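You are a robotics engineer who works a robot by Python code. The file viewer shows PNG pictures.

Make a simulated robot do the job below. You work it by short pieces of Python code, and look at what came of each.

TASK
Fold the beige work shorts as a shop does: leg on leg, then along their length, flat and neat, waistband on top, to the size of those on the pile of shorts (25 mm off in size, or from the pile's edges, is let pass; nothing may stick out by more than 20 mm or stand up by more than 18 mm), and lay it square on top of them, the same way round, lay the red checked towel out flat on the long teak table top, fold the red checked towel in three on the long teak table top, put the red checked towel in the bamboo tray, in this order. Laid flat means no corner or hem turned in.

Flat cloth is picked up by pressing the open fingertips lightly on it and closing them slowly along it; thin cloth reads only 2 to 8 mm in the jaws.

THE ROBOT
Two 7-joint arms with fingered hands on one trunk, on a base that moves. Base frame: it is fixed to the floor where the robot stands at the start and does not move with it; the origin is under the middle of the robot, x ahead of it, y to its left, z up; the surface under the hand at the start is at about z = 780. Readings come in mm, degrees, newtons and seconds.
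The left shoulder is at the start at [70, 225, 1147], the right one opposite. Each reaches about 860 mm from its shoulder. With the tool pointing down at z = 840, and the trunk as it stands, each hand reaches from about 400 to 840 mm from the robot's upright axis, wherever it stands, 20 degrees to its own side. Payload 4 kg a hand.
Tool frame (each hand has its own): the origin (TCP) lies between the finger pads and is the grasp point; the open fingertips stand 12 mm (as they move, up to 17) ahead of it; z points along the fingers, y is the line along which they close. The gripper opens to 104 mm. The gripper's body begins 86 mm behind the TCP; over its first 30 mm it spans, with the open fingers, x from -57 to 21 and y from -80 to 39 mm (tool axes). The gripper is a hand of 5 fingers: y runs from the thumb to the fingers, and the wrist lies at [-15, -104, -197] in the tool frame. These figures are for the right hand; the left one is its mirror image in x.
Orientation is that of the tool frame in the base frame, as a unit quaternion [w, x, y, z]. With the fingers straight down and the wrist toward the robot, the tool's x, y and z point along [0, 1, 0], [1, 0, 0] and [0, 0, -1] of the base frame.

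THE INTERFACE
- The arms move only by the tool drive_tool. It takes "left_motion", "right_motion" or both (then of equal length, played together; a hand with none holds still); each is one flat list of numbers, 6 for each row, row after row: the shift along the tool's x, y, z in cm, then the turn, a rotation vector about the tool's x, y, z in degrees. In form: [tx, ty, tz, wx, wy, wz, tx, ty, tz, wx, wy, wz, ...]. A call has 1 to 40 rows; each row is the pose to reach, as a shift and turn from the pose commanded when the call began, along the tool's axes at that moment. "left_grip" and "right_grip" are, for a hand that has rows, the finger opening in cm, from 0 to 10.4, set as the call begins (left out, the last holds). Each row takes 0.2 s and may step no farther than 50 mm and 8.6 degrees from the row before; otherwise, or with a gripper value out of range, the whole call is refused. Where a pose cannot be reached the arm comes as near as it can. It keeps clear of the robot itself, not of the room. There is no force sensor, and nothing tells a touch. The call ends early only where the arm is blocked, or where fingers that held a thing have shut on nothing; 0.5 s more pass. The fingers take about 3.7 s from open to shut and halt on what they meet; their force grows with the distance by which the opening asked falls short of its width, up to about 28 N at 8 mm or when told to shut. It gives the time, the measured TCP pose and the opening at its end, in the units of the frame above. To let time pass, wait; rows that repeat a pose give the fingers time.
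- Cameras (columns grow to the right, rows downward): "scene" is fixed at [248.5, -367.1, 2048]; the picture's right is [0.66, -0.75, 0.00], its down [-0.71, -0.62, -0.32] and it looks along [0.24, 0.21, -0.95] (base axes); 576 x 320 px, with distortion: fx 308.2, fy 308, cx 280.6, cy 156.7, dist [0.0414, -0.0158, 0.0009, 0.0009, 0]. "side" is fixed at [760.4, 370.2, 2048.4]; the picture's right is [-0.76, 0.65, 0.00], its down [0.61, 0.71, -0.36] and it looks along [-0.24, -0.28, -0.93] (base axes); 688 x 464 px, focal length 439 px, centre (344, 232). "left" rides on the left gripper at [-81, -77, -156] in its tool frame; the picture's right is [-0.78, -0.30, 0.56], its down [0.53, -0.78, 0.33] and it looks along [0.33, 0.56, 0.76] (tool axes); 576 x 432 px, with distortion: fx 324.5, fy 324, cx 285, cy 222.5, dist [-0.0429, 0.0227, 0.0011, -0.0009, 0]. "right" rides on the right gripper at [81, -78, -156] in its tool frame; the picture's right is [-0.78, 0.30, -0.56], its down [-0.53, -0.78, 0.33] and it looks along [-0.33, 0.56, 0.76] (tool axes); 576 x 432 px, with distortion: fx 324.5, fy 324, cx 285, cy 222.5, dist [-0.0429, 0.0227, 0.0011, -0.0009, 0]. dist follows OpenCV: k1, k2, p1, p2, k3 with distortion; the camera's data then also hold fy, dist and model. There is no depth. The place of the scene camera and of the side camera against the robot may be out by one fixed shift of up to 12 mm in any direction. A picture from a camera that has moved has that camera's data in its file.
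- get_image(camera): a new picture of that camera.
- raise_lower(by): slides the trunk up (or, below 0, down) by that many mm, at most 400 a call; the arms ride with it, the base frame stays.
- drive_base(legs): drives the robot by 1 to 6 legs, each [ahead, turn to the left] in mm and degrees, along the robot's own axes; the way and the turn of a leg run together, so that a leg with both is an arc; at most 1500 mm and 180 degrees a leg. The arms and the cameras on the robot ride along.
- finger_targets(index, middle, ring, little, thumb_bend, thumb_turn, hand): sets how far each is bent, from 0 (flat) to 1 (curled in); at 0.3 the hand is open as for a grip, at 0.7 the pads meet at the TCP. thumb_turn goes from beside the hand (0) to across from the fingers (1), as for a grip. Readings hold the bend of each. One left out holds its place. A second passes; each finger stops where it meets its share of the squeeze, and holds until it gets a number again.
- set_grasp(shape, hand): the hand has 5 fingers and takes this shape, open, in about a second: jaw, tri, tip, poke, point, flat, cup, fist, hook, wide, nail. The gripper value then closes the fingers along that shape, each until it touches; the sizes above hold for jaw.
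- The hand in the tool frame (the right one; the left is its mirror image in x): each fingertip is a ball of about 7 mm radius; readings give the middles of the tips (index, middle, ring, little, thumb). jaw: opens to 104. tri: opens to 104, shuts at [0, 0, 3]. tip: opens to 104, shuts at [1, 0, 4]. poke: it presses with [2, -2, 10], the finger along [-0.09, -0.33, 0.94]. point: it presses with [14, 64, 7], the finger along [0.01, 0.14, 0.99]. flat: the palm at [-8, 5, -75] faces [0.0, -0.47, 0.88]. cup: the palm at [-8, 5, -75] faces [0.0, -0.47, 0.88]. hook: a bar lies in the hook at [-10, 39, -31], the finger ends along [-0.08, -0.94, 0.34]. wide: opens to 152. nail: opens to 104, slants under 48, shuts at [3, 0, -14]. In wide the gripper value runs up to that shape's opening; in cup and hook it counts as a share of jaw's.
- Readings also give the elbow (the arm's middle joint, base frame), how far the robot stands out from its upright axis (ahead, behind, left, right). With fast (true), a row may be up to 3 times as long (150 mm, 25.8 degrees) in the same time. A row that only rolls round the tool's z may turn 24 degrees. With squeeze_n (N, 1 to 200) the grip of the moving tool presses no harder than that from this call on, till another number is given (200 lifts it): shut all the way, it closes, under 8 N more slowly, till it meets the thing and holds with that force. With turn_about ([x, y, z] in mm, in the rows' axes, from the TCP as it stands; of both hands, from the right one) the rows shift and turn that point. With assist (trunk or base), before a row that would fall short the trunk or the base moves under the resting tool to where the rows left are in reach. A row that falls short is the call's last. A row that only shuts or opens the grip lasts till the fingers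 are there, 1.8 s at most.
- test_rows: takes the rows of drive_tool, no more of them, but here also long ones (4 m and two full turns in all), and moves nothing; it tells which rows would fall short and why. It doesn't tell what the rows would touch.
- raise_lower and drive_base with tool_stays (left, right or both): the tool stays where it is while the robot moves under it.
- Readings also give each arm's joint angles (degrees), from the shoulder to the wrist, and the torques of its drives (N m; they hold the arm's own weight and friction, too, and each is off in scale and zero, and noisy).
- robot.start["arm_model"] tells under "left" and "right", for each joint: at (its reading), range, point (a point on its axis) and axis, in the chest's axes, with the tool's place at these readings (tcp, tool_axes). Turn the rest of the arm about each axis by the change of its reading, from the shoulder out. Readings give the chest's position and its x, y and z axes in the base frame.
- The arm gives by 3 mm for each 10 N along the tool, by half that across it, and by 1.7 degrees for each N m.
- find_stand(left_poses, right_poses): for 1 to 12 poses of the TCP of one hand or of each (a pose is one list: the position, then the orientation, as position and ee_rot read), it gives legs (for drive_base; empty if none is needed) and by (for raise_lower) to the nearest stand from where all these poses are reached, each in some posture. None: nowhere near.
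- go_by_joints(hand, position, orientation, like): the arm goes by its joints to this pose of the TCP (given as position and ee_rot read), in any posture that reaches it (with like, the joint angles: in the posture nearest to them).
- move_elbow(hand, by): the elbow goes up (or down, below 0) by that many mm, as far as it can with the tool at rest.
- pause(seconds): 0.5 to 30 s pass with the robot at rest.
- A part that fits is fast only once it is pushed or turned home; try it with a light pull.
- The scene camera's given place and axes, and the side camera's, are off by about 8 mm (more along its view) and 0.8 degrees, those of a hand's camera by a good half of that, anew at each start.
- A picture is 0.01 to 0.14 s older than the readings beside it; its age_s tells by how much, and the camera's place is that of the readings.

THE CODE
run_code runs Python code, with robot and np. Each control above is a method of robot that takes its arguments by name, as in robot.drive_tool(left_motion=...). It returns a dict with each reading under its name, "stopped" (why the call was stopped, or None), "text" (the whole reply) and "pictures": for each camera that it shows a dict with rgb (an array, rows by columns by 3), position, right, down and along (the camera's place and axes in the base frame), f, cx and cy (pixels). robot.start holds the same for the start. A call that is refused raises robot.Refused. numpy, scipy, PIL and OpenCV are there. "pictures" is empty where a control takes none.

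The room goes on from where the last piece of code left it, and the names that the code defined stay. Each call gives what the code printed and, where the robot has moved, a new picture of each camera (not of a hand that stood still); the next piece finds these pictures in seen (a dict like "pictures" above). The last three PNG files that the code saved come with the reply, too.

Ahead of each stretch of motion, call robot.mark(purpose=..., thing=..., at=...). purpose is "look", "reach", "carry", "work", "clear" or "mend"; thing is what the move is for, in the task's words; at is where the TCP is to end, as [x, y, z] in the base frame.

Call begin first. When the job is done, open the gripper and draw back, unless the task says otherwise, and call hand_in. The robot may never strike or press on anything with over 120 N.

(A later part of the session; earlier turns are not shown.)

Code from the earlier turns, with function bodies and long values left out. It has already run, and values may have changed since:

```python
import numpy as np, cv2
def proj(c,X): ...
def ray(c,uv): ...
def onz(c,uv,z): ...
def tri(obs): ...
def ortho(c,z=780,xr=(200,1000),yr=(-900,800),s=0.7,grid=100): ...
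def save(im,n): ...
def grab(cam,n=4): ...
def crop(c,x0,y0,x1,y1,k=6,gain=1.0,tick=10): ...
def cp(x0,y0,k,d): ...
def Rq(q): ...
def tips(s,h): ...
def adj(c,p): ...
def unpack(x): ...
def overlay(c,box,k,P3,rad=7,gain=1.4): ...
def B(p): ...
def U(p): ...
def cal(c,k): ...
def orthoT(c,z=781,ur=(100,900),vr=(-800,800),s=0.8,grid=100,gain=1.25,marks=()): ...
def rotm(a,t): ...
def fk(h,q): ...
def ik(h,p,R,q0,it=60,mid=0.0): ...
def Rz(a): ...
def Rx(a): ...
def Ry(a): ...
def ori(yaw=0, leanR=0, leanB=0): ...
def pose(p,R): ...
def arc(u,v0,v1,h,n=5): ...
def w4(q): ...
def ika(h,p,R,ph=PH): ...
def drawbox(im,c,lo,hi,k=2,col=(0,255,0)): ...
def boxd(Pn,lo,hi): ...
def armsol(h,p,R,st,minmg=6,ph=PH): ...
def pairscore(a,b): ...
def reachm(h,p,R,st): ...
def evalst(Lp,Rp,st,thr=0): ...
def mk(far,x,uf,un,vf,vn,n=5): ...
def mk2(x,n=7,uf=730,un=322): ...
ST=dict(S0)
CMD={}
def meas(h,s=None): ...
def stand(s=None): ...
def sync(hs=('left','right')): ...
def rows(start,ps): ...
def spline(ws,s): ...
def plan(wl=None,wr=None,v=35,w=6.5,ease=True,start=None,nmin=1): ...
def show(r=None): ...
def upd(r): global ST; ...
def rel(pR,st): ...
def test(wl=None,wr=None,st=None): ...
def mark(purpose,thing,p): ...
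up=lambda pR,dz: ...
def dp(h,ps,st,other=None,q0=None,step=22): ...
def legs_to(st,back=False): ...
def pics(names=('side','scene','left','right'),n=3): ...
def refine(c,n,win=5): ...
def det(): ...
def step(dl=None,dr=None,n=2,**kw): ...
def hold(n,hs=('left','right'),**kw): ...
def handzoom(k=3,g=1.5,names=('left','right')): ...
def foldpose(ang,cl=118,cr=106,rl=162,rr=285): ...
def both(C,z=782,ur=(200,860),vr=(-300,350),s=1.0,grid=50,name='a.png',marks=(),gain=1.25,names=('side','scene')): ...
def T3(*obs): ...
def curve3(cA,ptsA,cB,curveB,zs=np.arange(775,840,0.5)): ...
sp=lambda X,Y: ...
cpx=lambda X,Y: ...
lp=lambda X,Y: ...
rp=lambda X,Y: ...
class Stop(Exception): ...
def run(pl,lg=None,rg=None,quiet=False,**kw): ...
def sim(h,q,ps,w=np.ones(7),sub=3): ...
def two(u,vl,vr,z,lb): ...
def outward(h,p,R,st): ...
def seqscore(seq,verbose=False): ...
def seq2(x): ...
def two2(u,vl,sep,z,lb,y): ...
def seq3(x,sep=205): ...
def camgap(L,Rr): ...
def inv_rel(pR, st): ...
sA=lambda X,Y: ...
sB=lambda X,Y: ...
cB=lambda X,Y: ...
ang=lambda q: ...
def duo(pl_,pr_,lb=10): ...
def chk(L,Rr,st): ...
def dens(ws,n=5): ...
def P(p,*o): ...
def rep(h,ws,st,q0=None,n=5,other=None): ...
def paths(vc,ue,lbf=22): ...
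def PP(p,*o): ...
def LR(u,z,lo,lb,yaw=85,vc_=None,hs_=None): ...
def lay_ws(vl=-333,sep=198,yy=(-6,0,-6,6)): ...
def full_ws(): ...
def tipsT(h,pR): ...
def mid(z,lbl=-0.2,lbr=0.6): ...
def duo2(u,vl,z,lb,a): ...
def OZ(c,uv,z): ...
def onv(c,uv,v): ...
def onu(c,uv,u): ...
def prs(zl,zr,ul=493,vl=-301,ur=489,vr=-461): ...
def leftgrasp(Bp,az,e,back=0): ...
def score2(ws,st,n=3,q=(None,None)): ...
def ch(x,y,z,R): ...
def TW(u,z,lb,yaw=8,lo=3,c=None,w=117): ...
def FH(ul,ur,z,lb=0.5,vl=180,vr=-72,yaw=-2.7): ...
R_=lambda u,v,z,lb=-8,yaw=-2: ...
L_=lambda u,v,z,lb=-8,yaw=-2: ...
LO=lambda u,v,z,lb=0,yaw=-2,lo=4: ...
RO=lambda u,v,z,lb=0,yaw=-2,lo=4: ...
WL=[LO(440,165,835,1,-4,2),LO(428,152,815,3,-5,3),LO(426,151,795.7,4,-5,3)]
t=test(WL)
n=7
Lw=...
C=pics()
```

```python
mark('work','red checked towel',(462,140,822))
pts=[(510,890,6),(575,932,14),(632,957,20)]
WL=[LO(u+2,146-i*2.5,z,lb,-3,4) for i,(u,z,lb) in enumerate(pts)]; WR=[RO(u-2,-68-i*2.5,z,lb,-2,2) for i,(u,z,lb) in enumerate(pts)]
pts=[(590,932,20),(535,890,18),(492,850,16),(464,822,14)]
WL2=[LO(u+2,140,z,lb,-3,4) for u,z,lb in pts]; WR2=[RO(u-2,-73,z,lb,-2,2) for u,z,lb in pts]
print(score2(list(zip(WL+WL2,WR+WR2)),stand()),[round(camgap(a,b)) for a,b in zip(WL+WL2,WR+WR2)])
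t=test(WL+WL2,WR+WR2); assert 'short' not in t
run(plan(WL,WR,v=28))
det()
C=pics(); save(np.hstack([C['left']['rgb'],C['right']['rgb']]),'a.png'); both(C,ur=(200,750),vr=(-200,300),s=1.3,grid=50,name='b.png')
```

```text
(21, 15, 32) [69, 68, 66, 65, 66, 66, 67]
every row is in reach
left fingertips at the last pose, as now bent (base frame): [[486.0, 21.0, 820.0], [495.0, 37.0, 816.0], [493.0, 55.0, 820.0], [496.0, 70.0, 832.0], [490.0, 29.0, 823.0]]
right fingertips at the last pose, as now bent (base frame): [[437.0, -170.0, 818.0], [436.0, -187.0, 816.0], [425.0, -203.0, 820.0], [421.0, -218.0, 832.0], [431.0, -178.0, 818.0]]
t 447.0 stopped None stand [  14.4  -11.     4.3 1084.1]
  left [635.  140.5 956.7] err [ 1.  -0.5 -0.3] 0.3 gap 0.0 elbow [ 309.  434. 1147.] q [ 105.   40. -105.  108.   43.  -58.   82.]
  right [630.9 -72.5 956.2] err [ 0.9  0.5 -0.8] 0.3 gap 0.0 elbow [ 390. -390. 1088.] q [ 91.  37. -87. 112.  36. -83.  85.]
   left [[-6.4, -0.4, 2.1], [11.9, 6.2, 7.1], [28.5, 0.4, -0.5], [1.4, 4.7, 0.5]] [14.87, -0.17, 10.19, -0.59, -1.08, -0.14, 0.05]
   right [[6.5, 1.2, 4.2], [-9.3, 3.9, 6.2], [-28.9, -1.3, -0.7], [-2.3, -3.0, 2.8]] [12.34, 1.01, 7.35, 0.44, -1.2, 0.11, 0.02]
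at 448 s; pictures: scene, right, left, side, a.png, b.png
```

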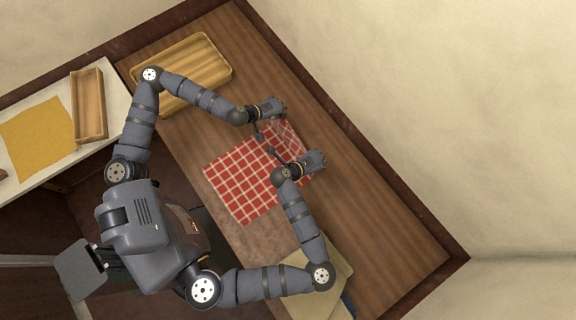

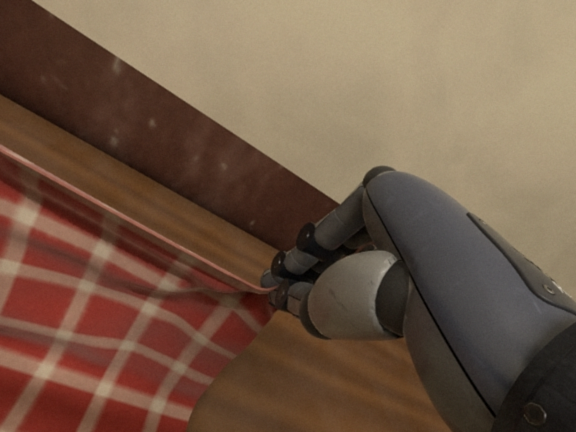

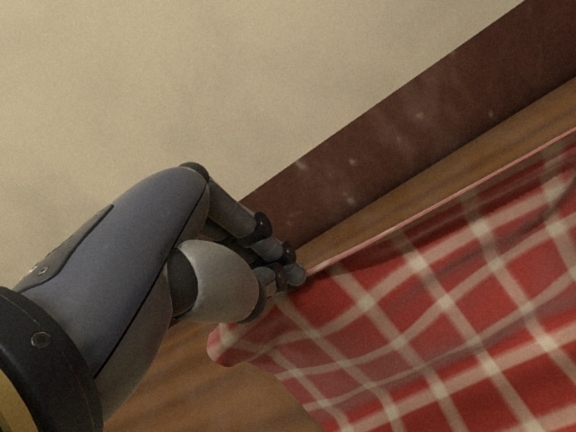

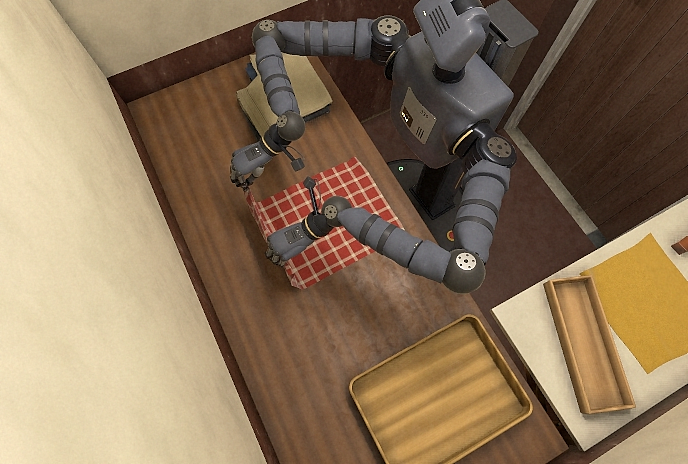

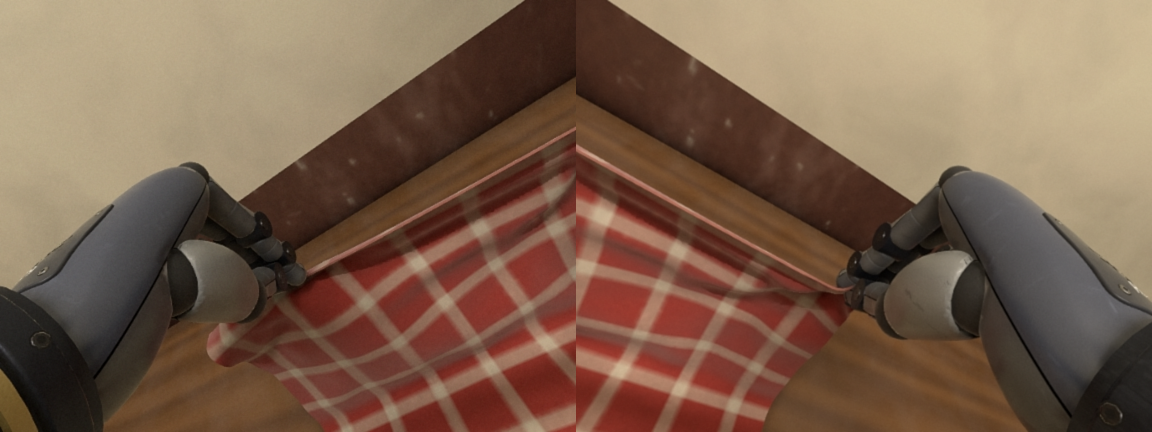

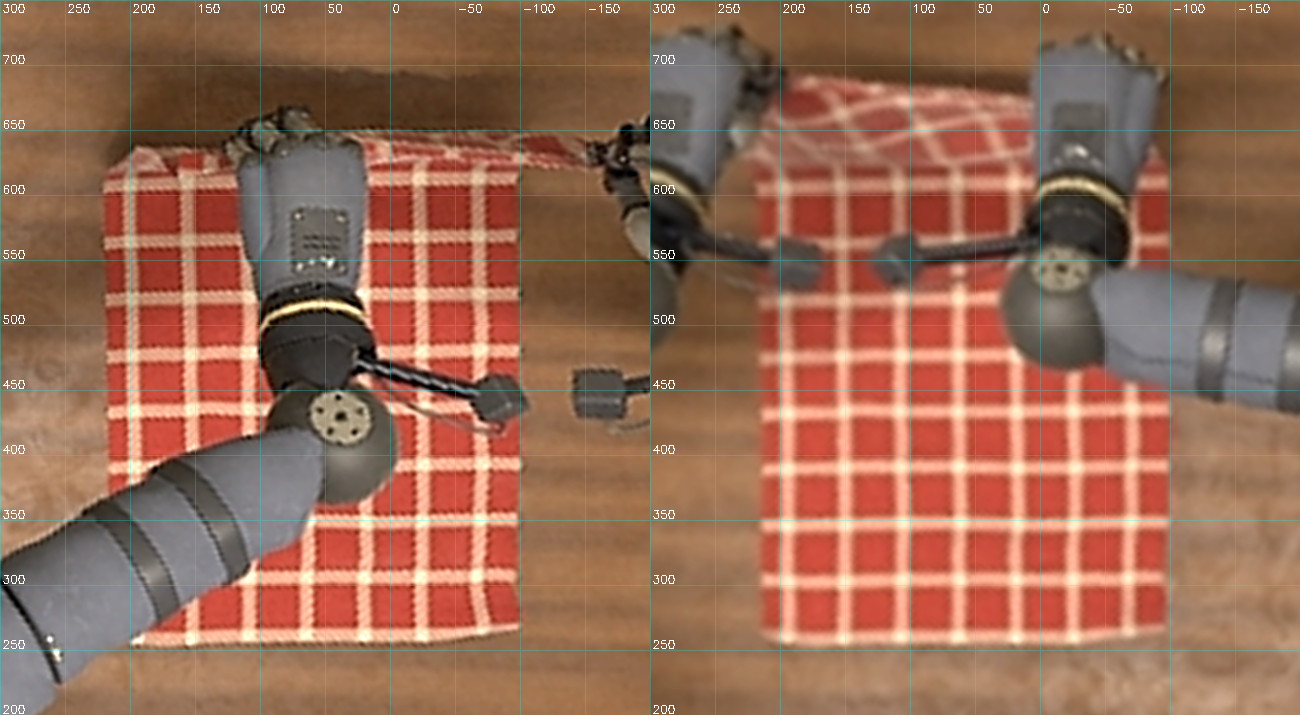

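```python
pts=[(590,932,20),(535,890,18),(494,850,16),(466,822,14)]
WL2=[LO(u-1,141,z,lb,-2,4) for u,z,lb in pts]; WR2=[RO(u+2,-72,z,lb,-1,2) for u,z,lb in pts]
run(plan(WL2,WR2,v=26))
det()
C=pics(); save(np.hstack([C['left']['rgb'],C['right']['rgb']]),'a.png'); both(C,ur=(200,750),vr=(-200,300),s=1.3,grid=50,name='b.png')
```

```text
t 450.6 stopped None stand [  14.3  -11.     4.3 1084.8]
  left [465.1 140.4 821.8] err [ 0.1 -0.6 -0.2] 0.3 gap 0.0 elbow [ 286.  466. 1075.] q [  90.   47. -113.  137.   19.  -75.  103.]
  right [468.2 -71.4 821.9] err [ 0.2  0.6 -0.1] 0.2 gap 0.0 elbow [ 380. -393. 1016.] q [ 76.  37. -99. 136.  20. -98. 105.]
   left [[-6.4, -0.4, 2.1], [11.9, 6.2, 7.1], [28.5, 0.4, -0.5], [1.4, 4.7, 0.5]] [12.24, 0.0, 8.47, 2.17, -0.97, -0.23, -0.04]
   right [[6.5, 1.2, 4.2], [-9.3, 3.9, 6.2], [-28.9, -1.3, -0.7], [-2.3, -3.0, 2.8]] [9.98, 0.53, 5.81, 2.93, -0.97, -0.28, 0.05]
at 451 s; pictures: scene, right, left, side, a.png, b.png
```

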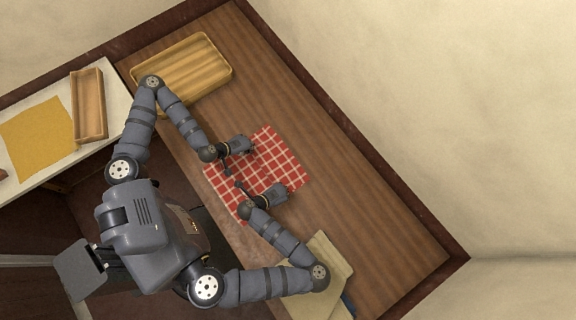

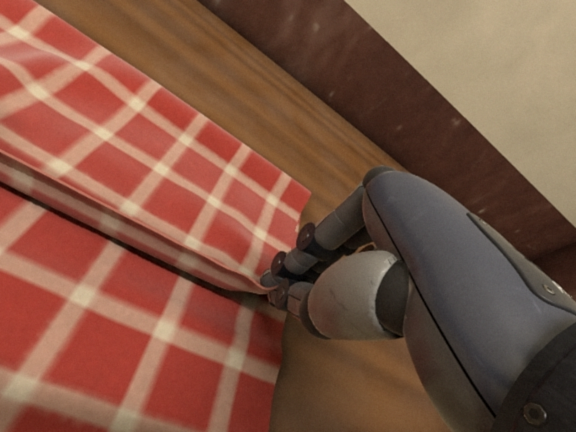

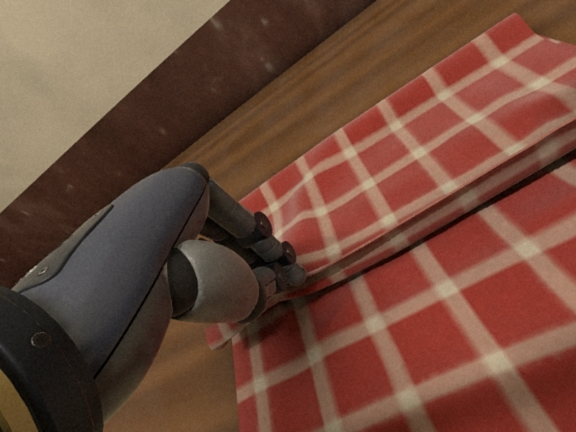

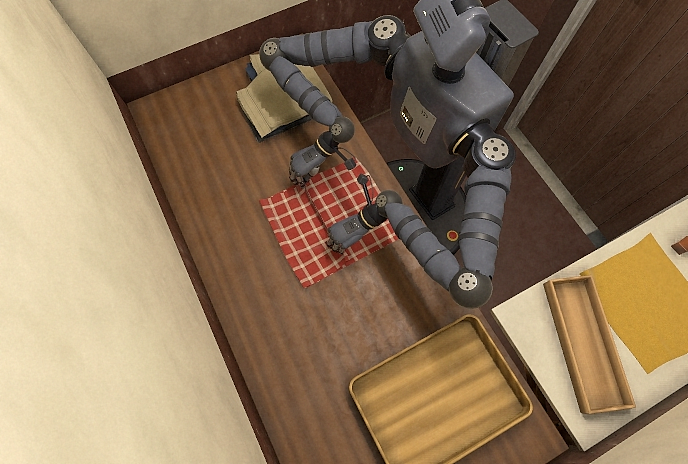

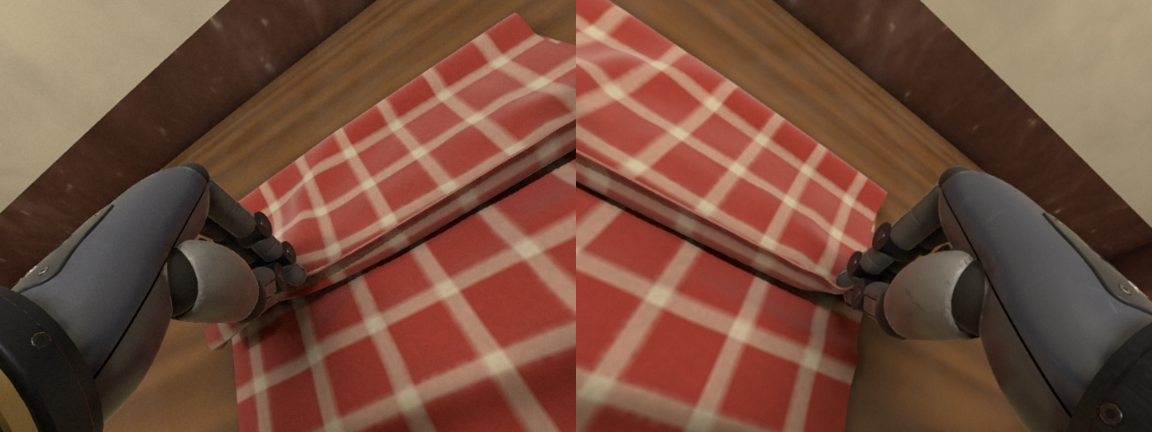

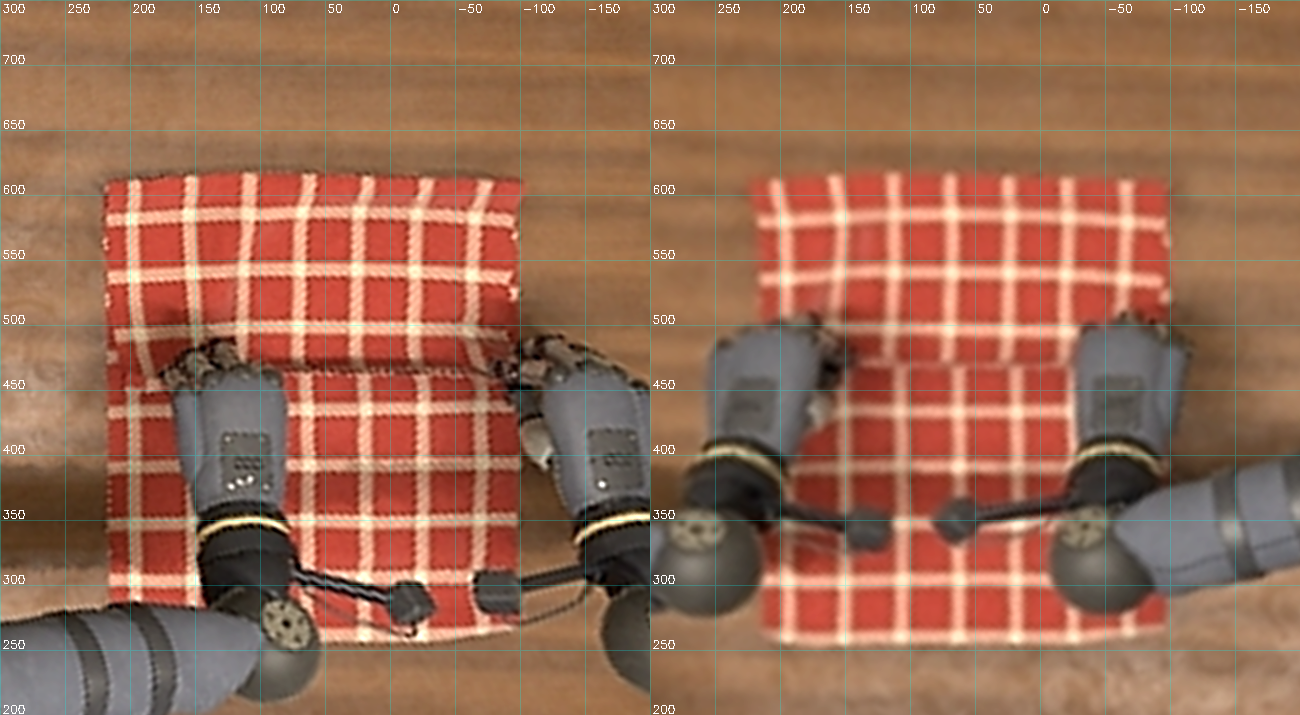

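```python
pts=[(455,812,12),(447,798,8)]
WL2=[LO(u-1,141,z,lb,-2,4) for u,z,lb in pts]; WR2=[RO(u+3,-72,z,lb,-1,2) for u,z,lb in pts]
print(score2(list(zip(WL2,WR2)),stand()))
run(plan(WL2,WR2,v=12))
mark('clear','red checked towel',(432,141,800))
n=5
Lw=[LO(u,141,z,lb,-2,4) for u,z,lb in zip(np.linspace(444,430,n),np.linspace(798.5,799,n),np.linspace(6,0,n))]
Rw=[RO(u,-72,z,lb,-1,2) for u,z,lb in zip(np.linspace(448,433,n),np.linspace(798.5,799,n),np.linspace(6,0,n))]
run({'left':Lw,'right':Rw},lg=24,rg=24)
det()
C=handzoom(g=1.4); C=pics(); both(C,ur=(200,750),vr=(-200,300),s=1.3,grid=50,name='b.png')
```

```text
(19, 17, 29)
t 451.8 stopped None stand [  14.3  -11.3    4.3 1084.7]
  left [445.7 140.1 797.6] err [-0.3 -0.9 -0.4] 0.4 gap 0.0 elbow [ 288.  465. 1071.] q [  89.   47. -114.  136.   23.  -74.  102.]
  right [450.2 -71.4 797.7] err [ 0.2  0.6 -0.3] 0.4 gap 0.0 elbow [ 376. -394. 1004.] q [ 74.  37. -98. 135.  24. -97. 105.]
t 453.6 stopped None stand [  14.3  -11.     4.3 1085.1]
  left [429.7 140.8 798.5] err [-0.3 -0.2 -0.5] 0.3 gap 23.1 elbow [ 285.  467. 1083.] q [  92.   48. -113.  136.   36.  -71.   98.]
  right [433.1 -71.6 799. ] err [ 0.1  0.4 -0. ] 0.3 gap 25.2 elbow [ 376. -398. 1012.] q [ 75.  38. -96. 135.  35. -95. 103.]
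   left [[-6.6, 19.1, 4.0], [11.3, 18.7, 4.5], [27.3, 19.4, -0.2], [-0.2, -19.7, 3.1]] [11.79, -0.03, 8.25, 1.78, -0.77, -0.1, -0.04]
   right [[6.1, 18.4, 3.7], [-10.5, 18.9, 4.0], [-28.0, 19.4, 0.6], [-1.1, -20.4, 2.9]] [9.45, 1.74, 5.9, 3.08, -0.95, -0.22, 0.04]
at 454 s; pictures: scene, right, left, side, h.png, b.png
```

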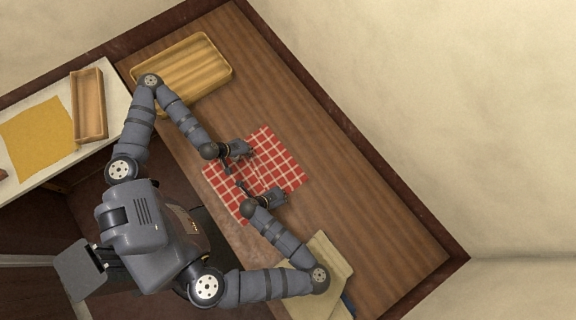

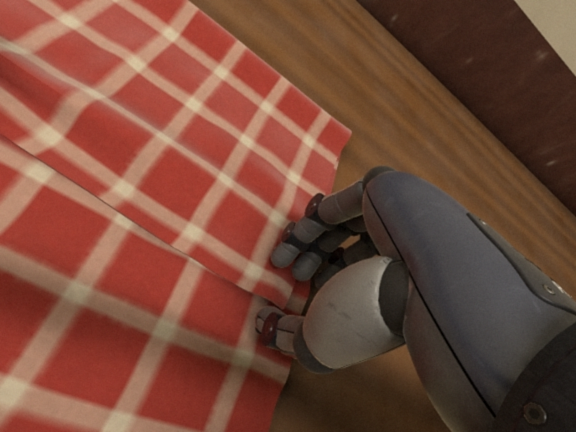

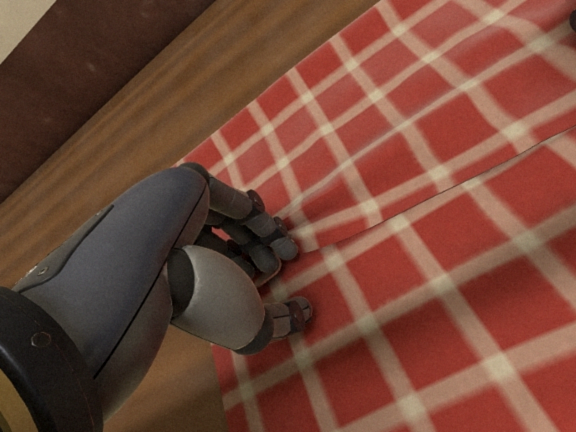

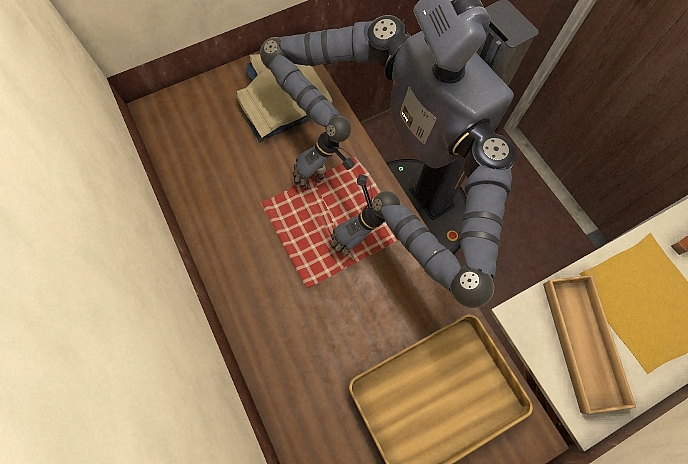

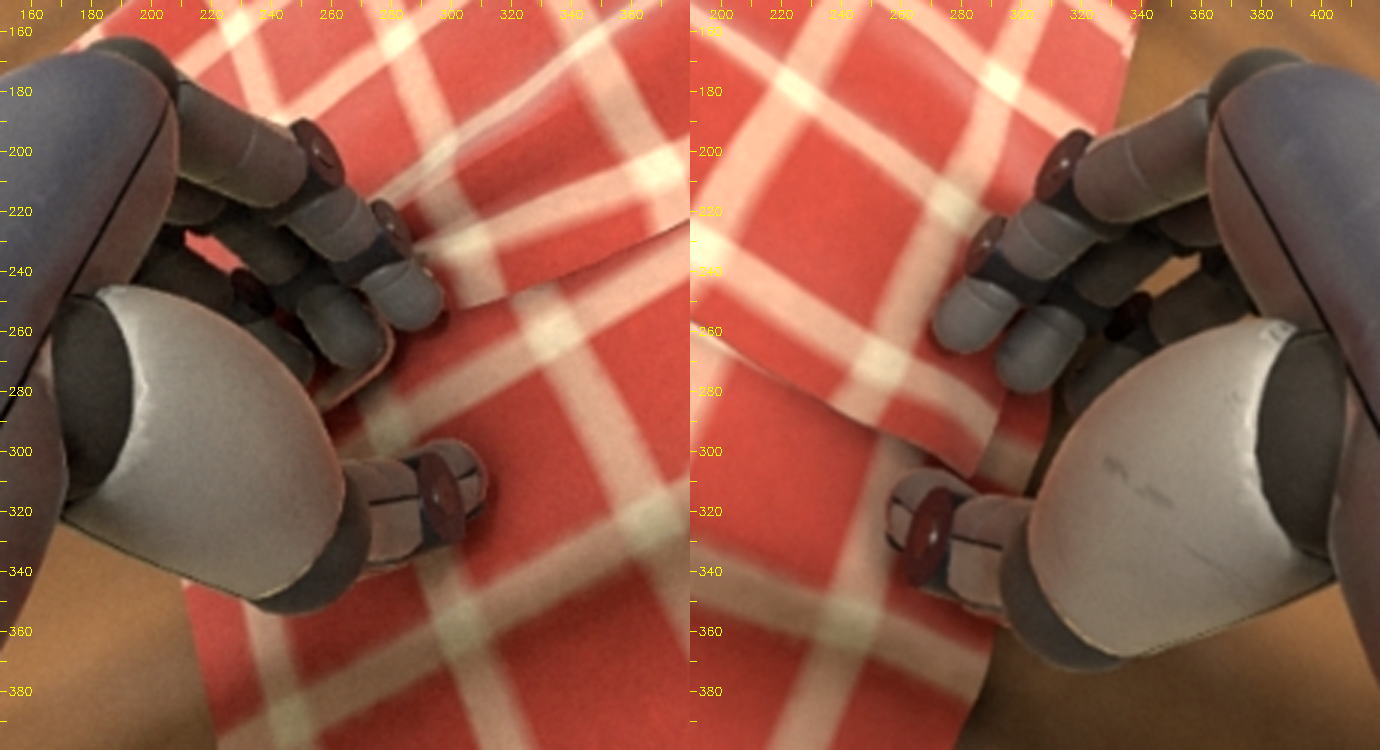

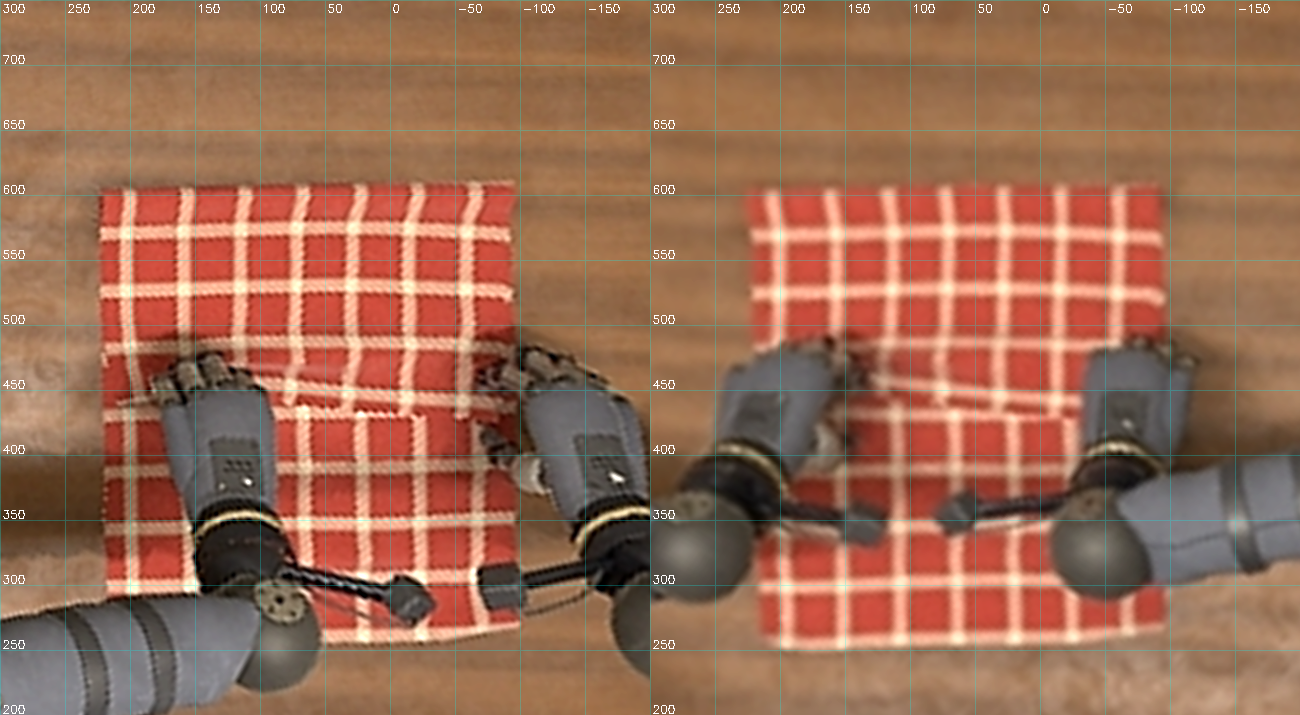

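```python
mark('clear','red checked towel',(418,141,825))
run(plan([LO(420,141,806,-2,-2,4),LO(417,141,824,-3,-2,4)],[RO(431,-72,808,-1,-1,2),RO(425,-72,824,-3,-1,2)],v=10),lg=28,rg=28)
C=handzoom(g=1.4); C=pics(); both(C,ur=(200,750),vr=(-200,300),s=1.3,grid=50,name='b.png')
```

```text
t 454.9 stopped None stand [  14.3  -11.     4.3 1085.1]
  left [417.1 140.5 823.6] err [ 0.1 -0.5 -0.4] 0.1 gap 26.7 elbow [ 280.  472. 1099.] q [  95.   49. -110.  138.   45.  -72.   95.]
  right [425.5 -70.8 823.7] err [ 0.5  1.2 -0.3] 0.3 gap 28.6 elbow [ 379. -399. 1025.] q [ 77.  38. -91. 136.  43. -97. 102.]
at 455 s; pictures: scene, right, left, side, h.png, b.png
```

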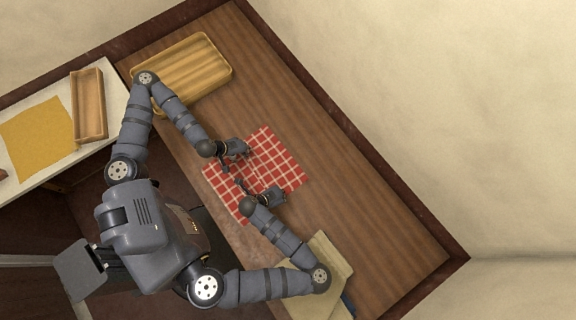

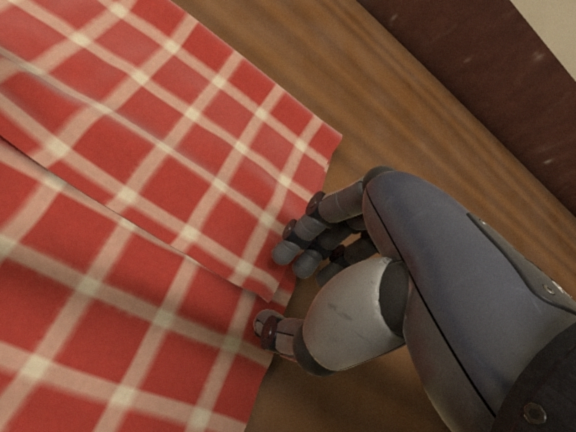

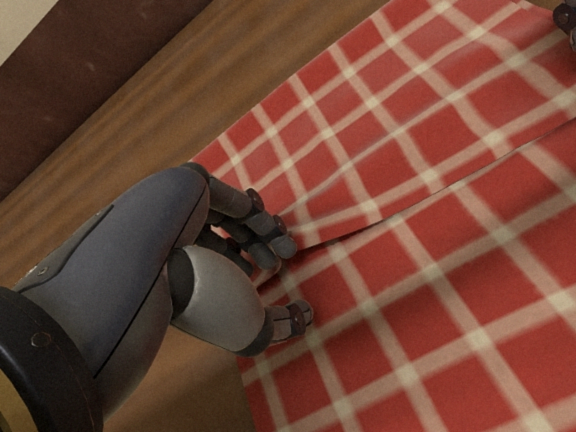

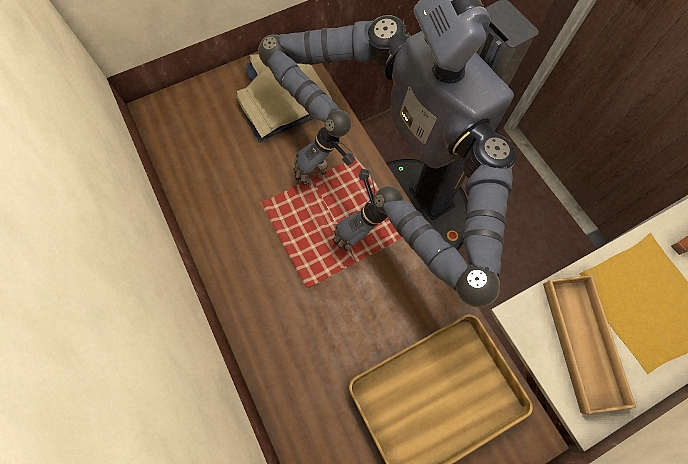

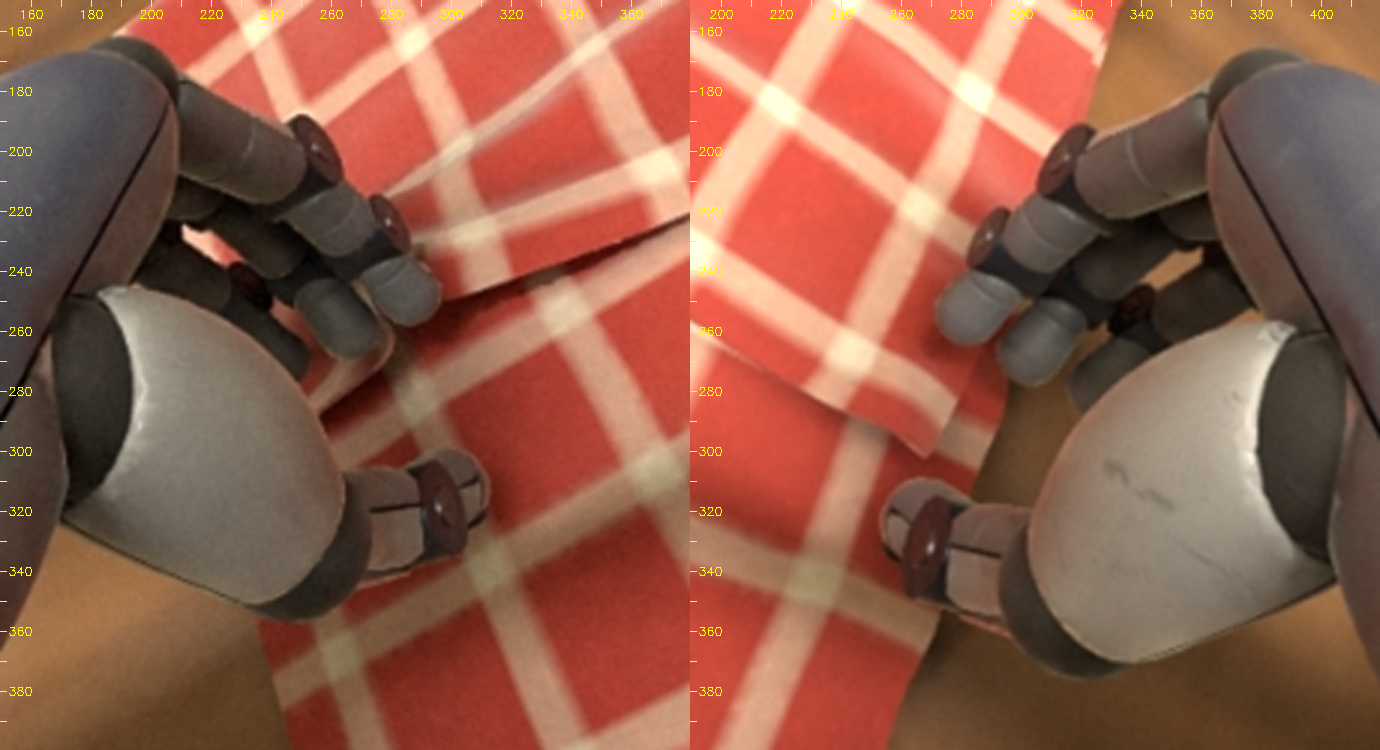

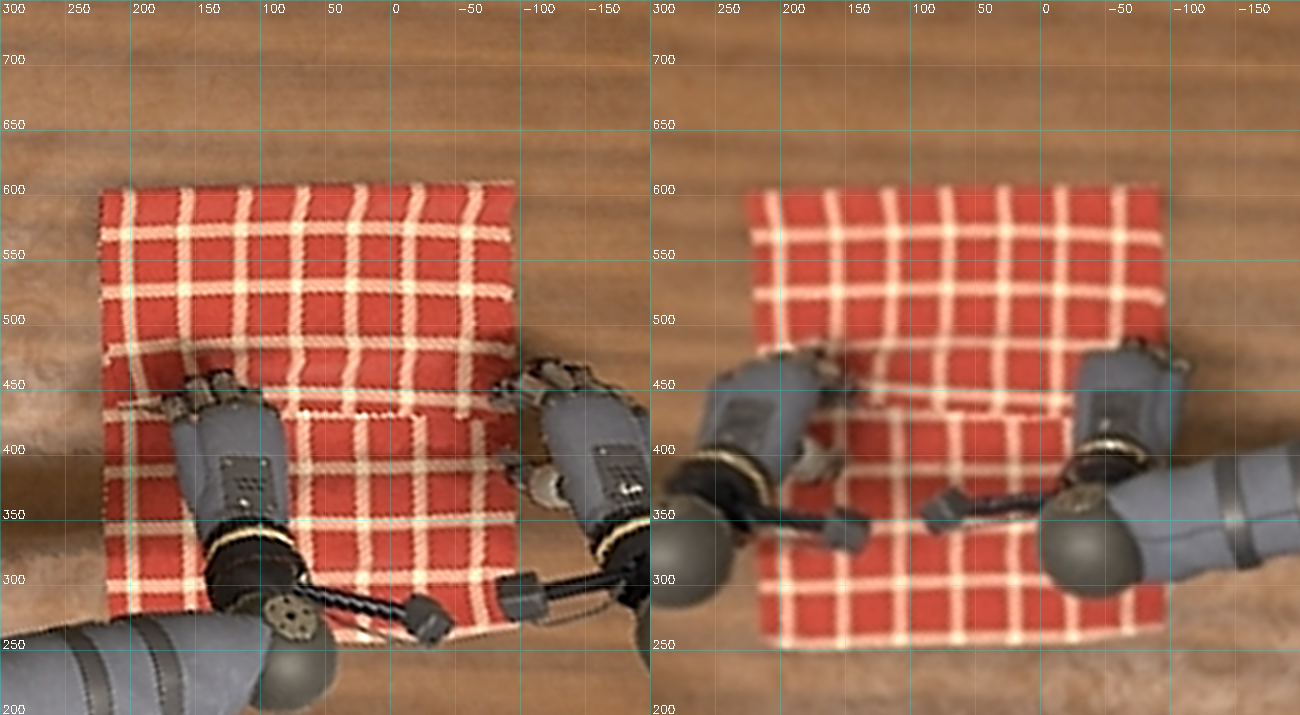

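```python
print({k:v for k,v in ST.items() if 'bend' in k or 'finger' in k and 'left' in k})
r=robot.finger_targets(index=0.72,middle=0.5,hand='left'); upd(r)
print(r['text'][:900])
C=pics(('left','side'),4); save(crop(C['left'],170,150,470,400,3,1.4),'a.png')
```

```text
{'left_finger_gap': 26.7, 'left_bend': [0.59, 0.59, 0.59, 0.59, 0.6, 1.0], 'left_fingertips': [[-5.3, 21.2, 4.4], [10.9, 20.9, 4.4], [27.0, 22.0, -0.1], [42.2, 22.7, -11.2], [0.2, -21.7, 2.7]], 'right_bend': [0.59, 0.59, 0.59, 0.59, 0.59, 1.0]}
time: 455.8
left_position: [438.3, 40.7, 823.3]
left_ee_rot: [0.002, 0.795, 0.605, -0.044]
left_finger_gap: 11.1
left_shape: fingers
left_bend: [0.72, 0.5, 0.59, 0.59, 0.6, 1.0]
left_fingertips: [[-6.0, 3.1, 0.4], [10.6, 33.3, 3.5], [27.0, 22.0, -0.1], [42.2, 22.7, -11.2], [0.2, -21.7, 2.7]]
left_joint angles: [95.2, 48.9, -110.2, 138.0, 44.7, -71.8, 94.6]
left_joint torques: [11.16, -0.87, 8.16, 1.47, -0.72, -0.11, -0.06]
left_elbow: [381.0, 394.0, 1099.0]
right_position: [397.3, -167.4, 824.0]
right_ee_rot: [-0.032, 0.79, 0.612, -0.002]
right_finger_gap: 28.6
right_shape: jaw
right_bend: [0.59, 0.59, 0.59, 0.59, 0.59, 1.0]
right_fingertips: [[5.9, 21.0, 4.1], [-11.7, 21.4, 3.6], [-28.5, 20.3, -0.9], [-42.4, 23.0, -11.6], [-0.3, -21.9, 2.9]]
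right_joint angles: [77.3, 38.3, -91.2, 136.5, 42.9, -96.8, 102.0]
right_joint torques: [10.09, 1.0, 6.18, 2.25, -0.79, -0.05, 0.04]
right_elbow: [
at 456 s; pictures: scene, left, side, a.png
```

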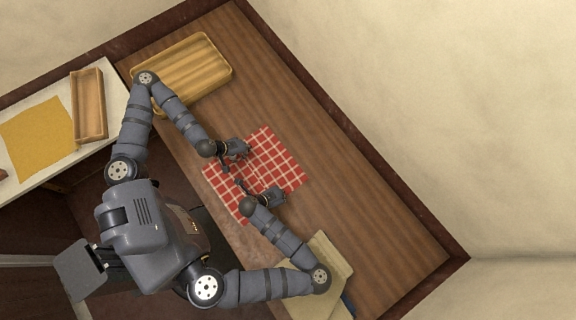

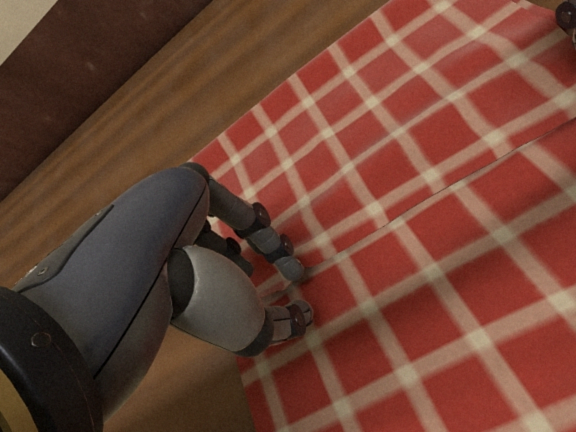

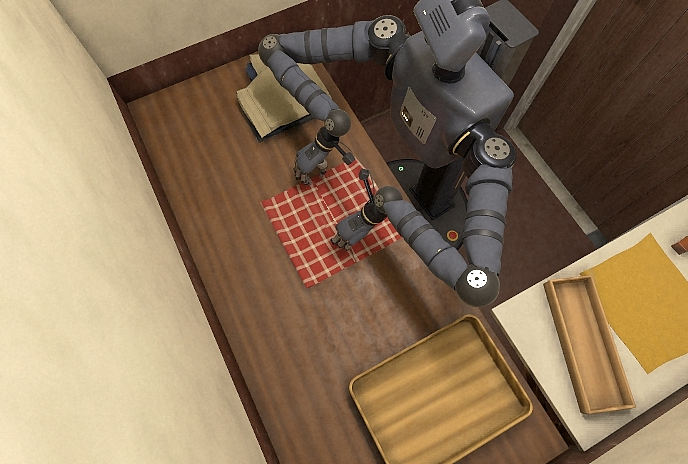

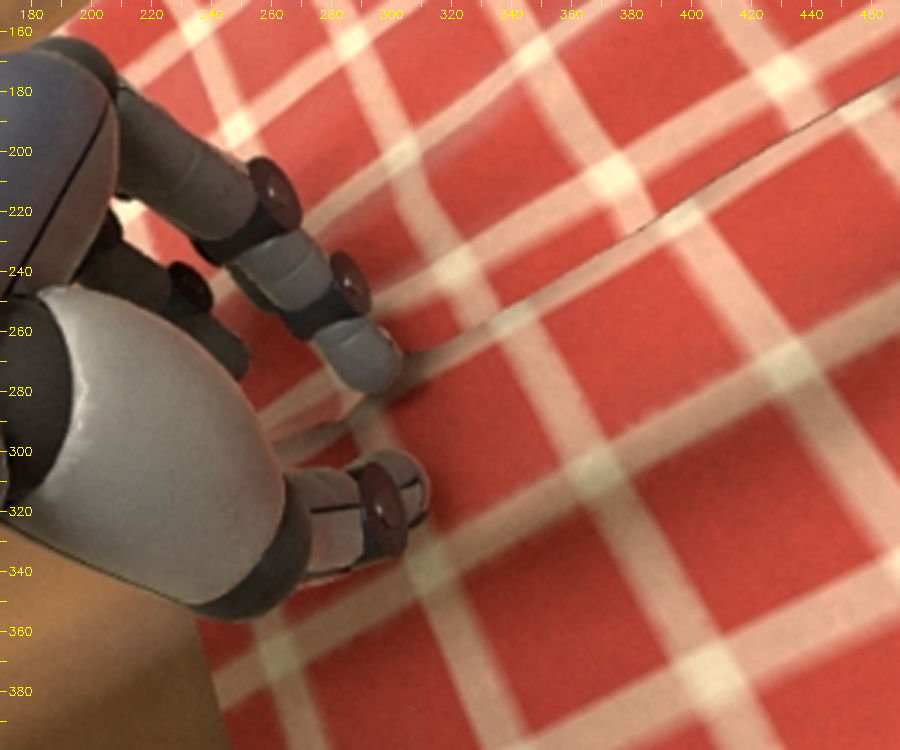

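```python
def FT(h,uf,v,zf,lb,g,yaw=0,lo=3):
    """pose that puts the middle of the index/middle tips at (uf, ~v, zf)"""
    R=ori(yaw,-lo if h=='left' else lo,lb); tip=np.array([0,g/2+7,4.0])
    return (np.array([uf,v,zf],float)-R@tip,R)
VL,VR=176,-46
def seq():
    W=[(FT('left',277,VL,788.5,-3,44),FT('right',281,VR,788.5,-3,44)),
       (FT('left',192,VL,788.5,35,44),FT('right',192,VR,788.5,35,44)),
       (FT('left',192,VL,788.5,35,0),FT('right',192,VR,788.5,35,0)),
       (LO(345,VL,950,0,0,3),RO(345,VR,950,0,0,3)),
       (LO(512,VL,803,-25,0,3),RO(512,VR,803,-25,0,3))]
    return W
W=seq(); print([round(camgap(*w)) for w in W])
import time; t0=time.time(); res=[]
for ub in (-170,-210,-250,-290):
    for zb in (1000,1085,1160,1240):
        st=np.array([ub,-11+(ub-14)*np.tan(np.radians(4.3)),4.3,zb])
        rm=min(reachm(h,*w[i],st) for w in W for i,h in enumerate(('left','right')))
        s=score2(W,st,n=2) if rm>0 else None
        print(ub,zb,round(rm),s,round(time.time()-t0))
```

```text
[78, 68, 69, 77, 78]
-170 1000 -90 None 0
-170 1085 -18 None 0
-170 1160 -1 None 0
-170 1240 -22 None 0
-210 1000 -64 None 0
-210 1085 -29 None 0
-210 1160 -40 None 0
-210 1240 -60 None 0
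-250 1000 -66 None 0
-250 1085 -69 None 0
-250 1160 -79 None 0
-250 1240 -98 None 0
-290 1000 -106 None 0
-290 1085 -108 None 0
-290 1160 -118 None 0
-290 1240 -137 None 0
at 456 s; pictures: none, as the robot has not moved
```

```python
def seq(l1=32,l2=-15):
    return [(FT('left',277,VL,788.5,-3,44),FT('right',281,VR,788.5,-3,44)),
       (FT('left',192,VL,788.5,l1,44),FT('right',192,VR,788.5,l1,44)),
       (FT('left',192,VL,788.5,l1,0),FT('right',192,VR,788.5,l1,0)),
       (LO(345,VL,950,5,0,3),RO(345,VR,950,5,0,3)),
       (LO(512,VL,803,l2,0,3),RO(512,VR,803,l2,0,3))]
W=seq(); t0=time.time()
for vb,hd in ((-26,4.3),(20,0),(60,0)):
  for ub in (-130,-160,-190,-220):
    for zb in (1120,1180,1240,1300):
        st=np.array([ub,vb,hd,zb])
        rm=min(reachm(h,*w[i],st) for w in W for i,h in enumerate(('left','right')))
        if rm>0: print(st,round(rm),score2(W,st,n=2),round(time.time()-t0))
```

```text
[-130.   -26.     4.3 1180. ] 49 (-99, -999, -14) 0
[-130.   -26.     4.3 1240. ] 49 (-999, -999, 31) 0
[-130.   -26.     4.3 1300. ] 24 (-999, -999, 24) 0
[-160.   -26.     4.3 1120. ] 2 (-99, -999, -24) 0
[-160.   -26.     4.3 1180. ] 40 (-99, -999, 8) 0
[-160.   -26.     4.3 1240. ] 21 (-999, -999, 21) 0
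[-190.   -26.     4.3 1120. ] 15 (-99, -999, 3) 0
[-190.   -26.     4.3 1180. ] 11 (-999, -999, 11) 0
[-130   20    0 1180] 46 (-99, -999, -21) 0
[-130   20    0 1240] 50 (-999, -999, 25) 0
[-130   20    0 1300] 24 (-999, -999, 24) 0
[-160   20    0 1120] 0 (-99, -99, -34) 0
[-160   20    0 1180] 42 (-99, -999, 0) 0
[-160   20    0 1240] 23 (-999, -999, 23) 0
[-190   20    0 1120] 12 (-99, -999, -8) 0
[-190   20    0 1180] 13 (-999, -999, 13) 0
[-130   60    0 1120] 3 (-99, -99, -45) 0
[-130   60    0 1180] 55 (-99, -99, -10) 0
[-130   60    0 1240] 57 (-999, -999, 34) 0
[-130   60    0 1300] 32 (-999, -999, 32) 0
[-160   60    0 1120] 11 (-99, -99, -22) 0
[-160   60    0 1180] 49 (-99, -999, 11) 0
[-160   60    0 1240] 30 (-999, -999, 30) 0
[-160   60    0 1300] 6 (-999, -999, 6) 0
[-190   60    0 1120] 22 (-99, -99, 3) 0
[-190   60    0 1180] 21 (-999, -999, 21) 0
[-190   60    0 1240] 2 (-999, -999, 2) 1
[-220   60    0 1120] 5 (-999, -999, 5) 1
at 456 s; pictures: none, as the robot has not moved
```

```python
for st in ([-160,60,0,1240],[-190,60,0,1180],[-250,60,0,1100],[-300,60,0,1050]):
    print(st,[score2([w,w],np.array(st,float),n=1) for w in W])
```

```text
[-160, 60, 0, 1240] [(72, 28, 116), (11, 11, 129), (22, 20, 121), (63, 26, 101), (70, 28, 30)]
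[-190, 60, 0, 1180] [(63, 28, 101), (11, 11, 79), (20, 20, 75), (73, 26, 117), (69, 28, 21)]
[-250, 60, 0, 1100] [(75, 28, 120), (11, 11, 36), (22, 20, 38), (108, 26, 174), (-99, -99, -22)]
[-300, 60, 0, 1050] [(92, 28, 157), (11, 11, 34), (22, 20, 42), (101, 26, 160), (-99, -99, -67)]
at 456 s; pictures: none, as the robot has not moved
```

```python
t0=time.time()
for vb,hd in ((-24,4.3),(25,-8),(60,0)):
  for ub in (-130,-160):
    for zb in (1220,1270):
        st=np.array([ub,vb,hd,zb])
        print(st,score2(W,st,n=7),round(time.time()-t0))
st=np.array([-150,-23,4.3,1245.])
_=rep('left',[w[0] for w in W],st,n=7); _=rep('right',[w[1] for w in W],st,n=7)
```

```text
[-130.   -24.     4.3 1220. ] (-99, -5, 12) 0
[-130.   -24.     4.3 1270. ] (12, 11, 37) 0
[-160.   -24.     4.3 1220. ] (12, 11, 28) 0
[-160.   -24.     4.3 1270. ] (12, 11, 10) 0
[-130   25   -8 1220] (-99, 8, -17) 0
[-130   25   -8 1270] (12, 11, 9) 0
[-160   25   -8 1220] (-99, 12, 0) 1
[-160   25   -8 1270] (12, -99, -18) 1
[-130   60    0 1220] (-1, -2, 15) 1
[-130   60    0 1270] (12, 11, 45) 1
[-160   60    0 1220] (12, 11, 35) 1
[-160   60    0 1270] (12, 11, 18) 1
left score 12 reach 29 
     [248. 176. 794.] [  70.   49. -120.  120.   12.  -59.  102.] 71
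     [165. 175. 777.] [  47.   44. -135.  118.  -50.  -94.  129.] 11
     [184. 176. 788.] [  49.   45. -132.  120.  -48.  -92.  127.] 22
     [345. 176. 950.] [ 61.  53. -78. 123.  31. -71.  72.] 62
     [512. 176. 803.] [  74.   18. -104.   47.   81.  -45.   33.] 75
right score 12 reach 35 
     [252. -46. 794.] [ 46.  31. -93. 116.  10. -84.  97.] 85
     [165. -45. 777.] [  33.   21. -119.  110.  -42. -110.  117.] 11
     [184. -46. 788.] [  32.   24. -113.  112.  -43. -106.  112.] 22
     [345. -46. 950.] [ 64.  32. -83. 121.  25. -92.  89.] 70
     [512. -46. 803.] [  73.   11. -104.   50.   70.  -50.   56.] 64
at 456 s; pictures: none, as the robot has not moved
```

```python
mark('reach','red checked towel',(252,176,815))
upd(robot.raise_lower(by=160.,tool_stays='both')); sync(); show()
upd(robot.drive_base(legs=[[-165,0]])); sync(); show()
run(plan([FT('left',277,VL,812,-3,44)],[FT('right',281,VR,812,-3,44)],v=20),lg=44,rg=44)
C=pics(n=4); both(C,ur=(120,680),vr=(-200,300),s=1.3,grid=50,name='b.png')
both(C,z=781,ur=(150,400),vr=(-130,250),s=1.8,grid=25,name='a.png',names=('left','right'))
```

```text
t 458.8 stopped None stand [  14.1  -11.     4.3 1244.7]
  left [417.  140.1 823. ] err [0. 0. 0.] 0.0 gap 10.9 elbow [ 294.  447. 1168.] q [  75.   43. -120.  123.   17.  -63.  104.]
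  right [425.1 -71.4 823.2] err [0. 0. 0.] 0.0 gap 28.6 elbow [ 357. -389. 1109.] q [  62.   36. -106.  122.   18.  -82.  106.]
t 460.4 stopped None stand [-147.9  -22.8    4.1 1244.6]
  left [254.2 127.6 822.5] err [0. 0. 0.] 0.0 gap 10.9 elbow [ 130.  434. 1168.] q [  75.   43. -120.  123.   17.  -63.  104.]
  right [261.9 -84.4 822.6] err [0. 0. 0.] 0.0 gap 28.6 elbow [ 191. -403. 1109.] q [  62.   36. -106.  122.   18.  -82.  106.]
t 461.6 stopped None stand [-151.2  -23.2    4.2 1245.3]
  left [245.7 176.7 818.3] err [-2.5  0.4  0.8] 0.3 gap 42.4 elbow [  98.  464. 1178.] q [  76.   50. -123.  124.   14.  -60.  103.]
  right [250.  -46.6 819.3] err [-2.2 -0.3  1.8] 0.1 gap 42.8 elbow [ 199. -371. 1092.] q [  60.   30. -105.  119.   18.  -84.  107.]
at 462 s; pictures: scene, right, left, side, b.png, a.png
```

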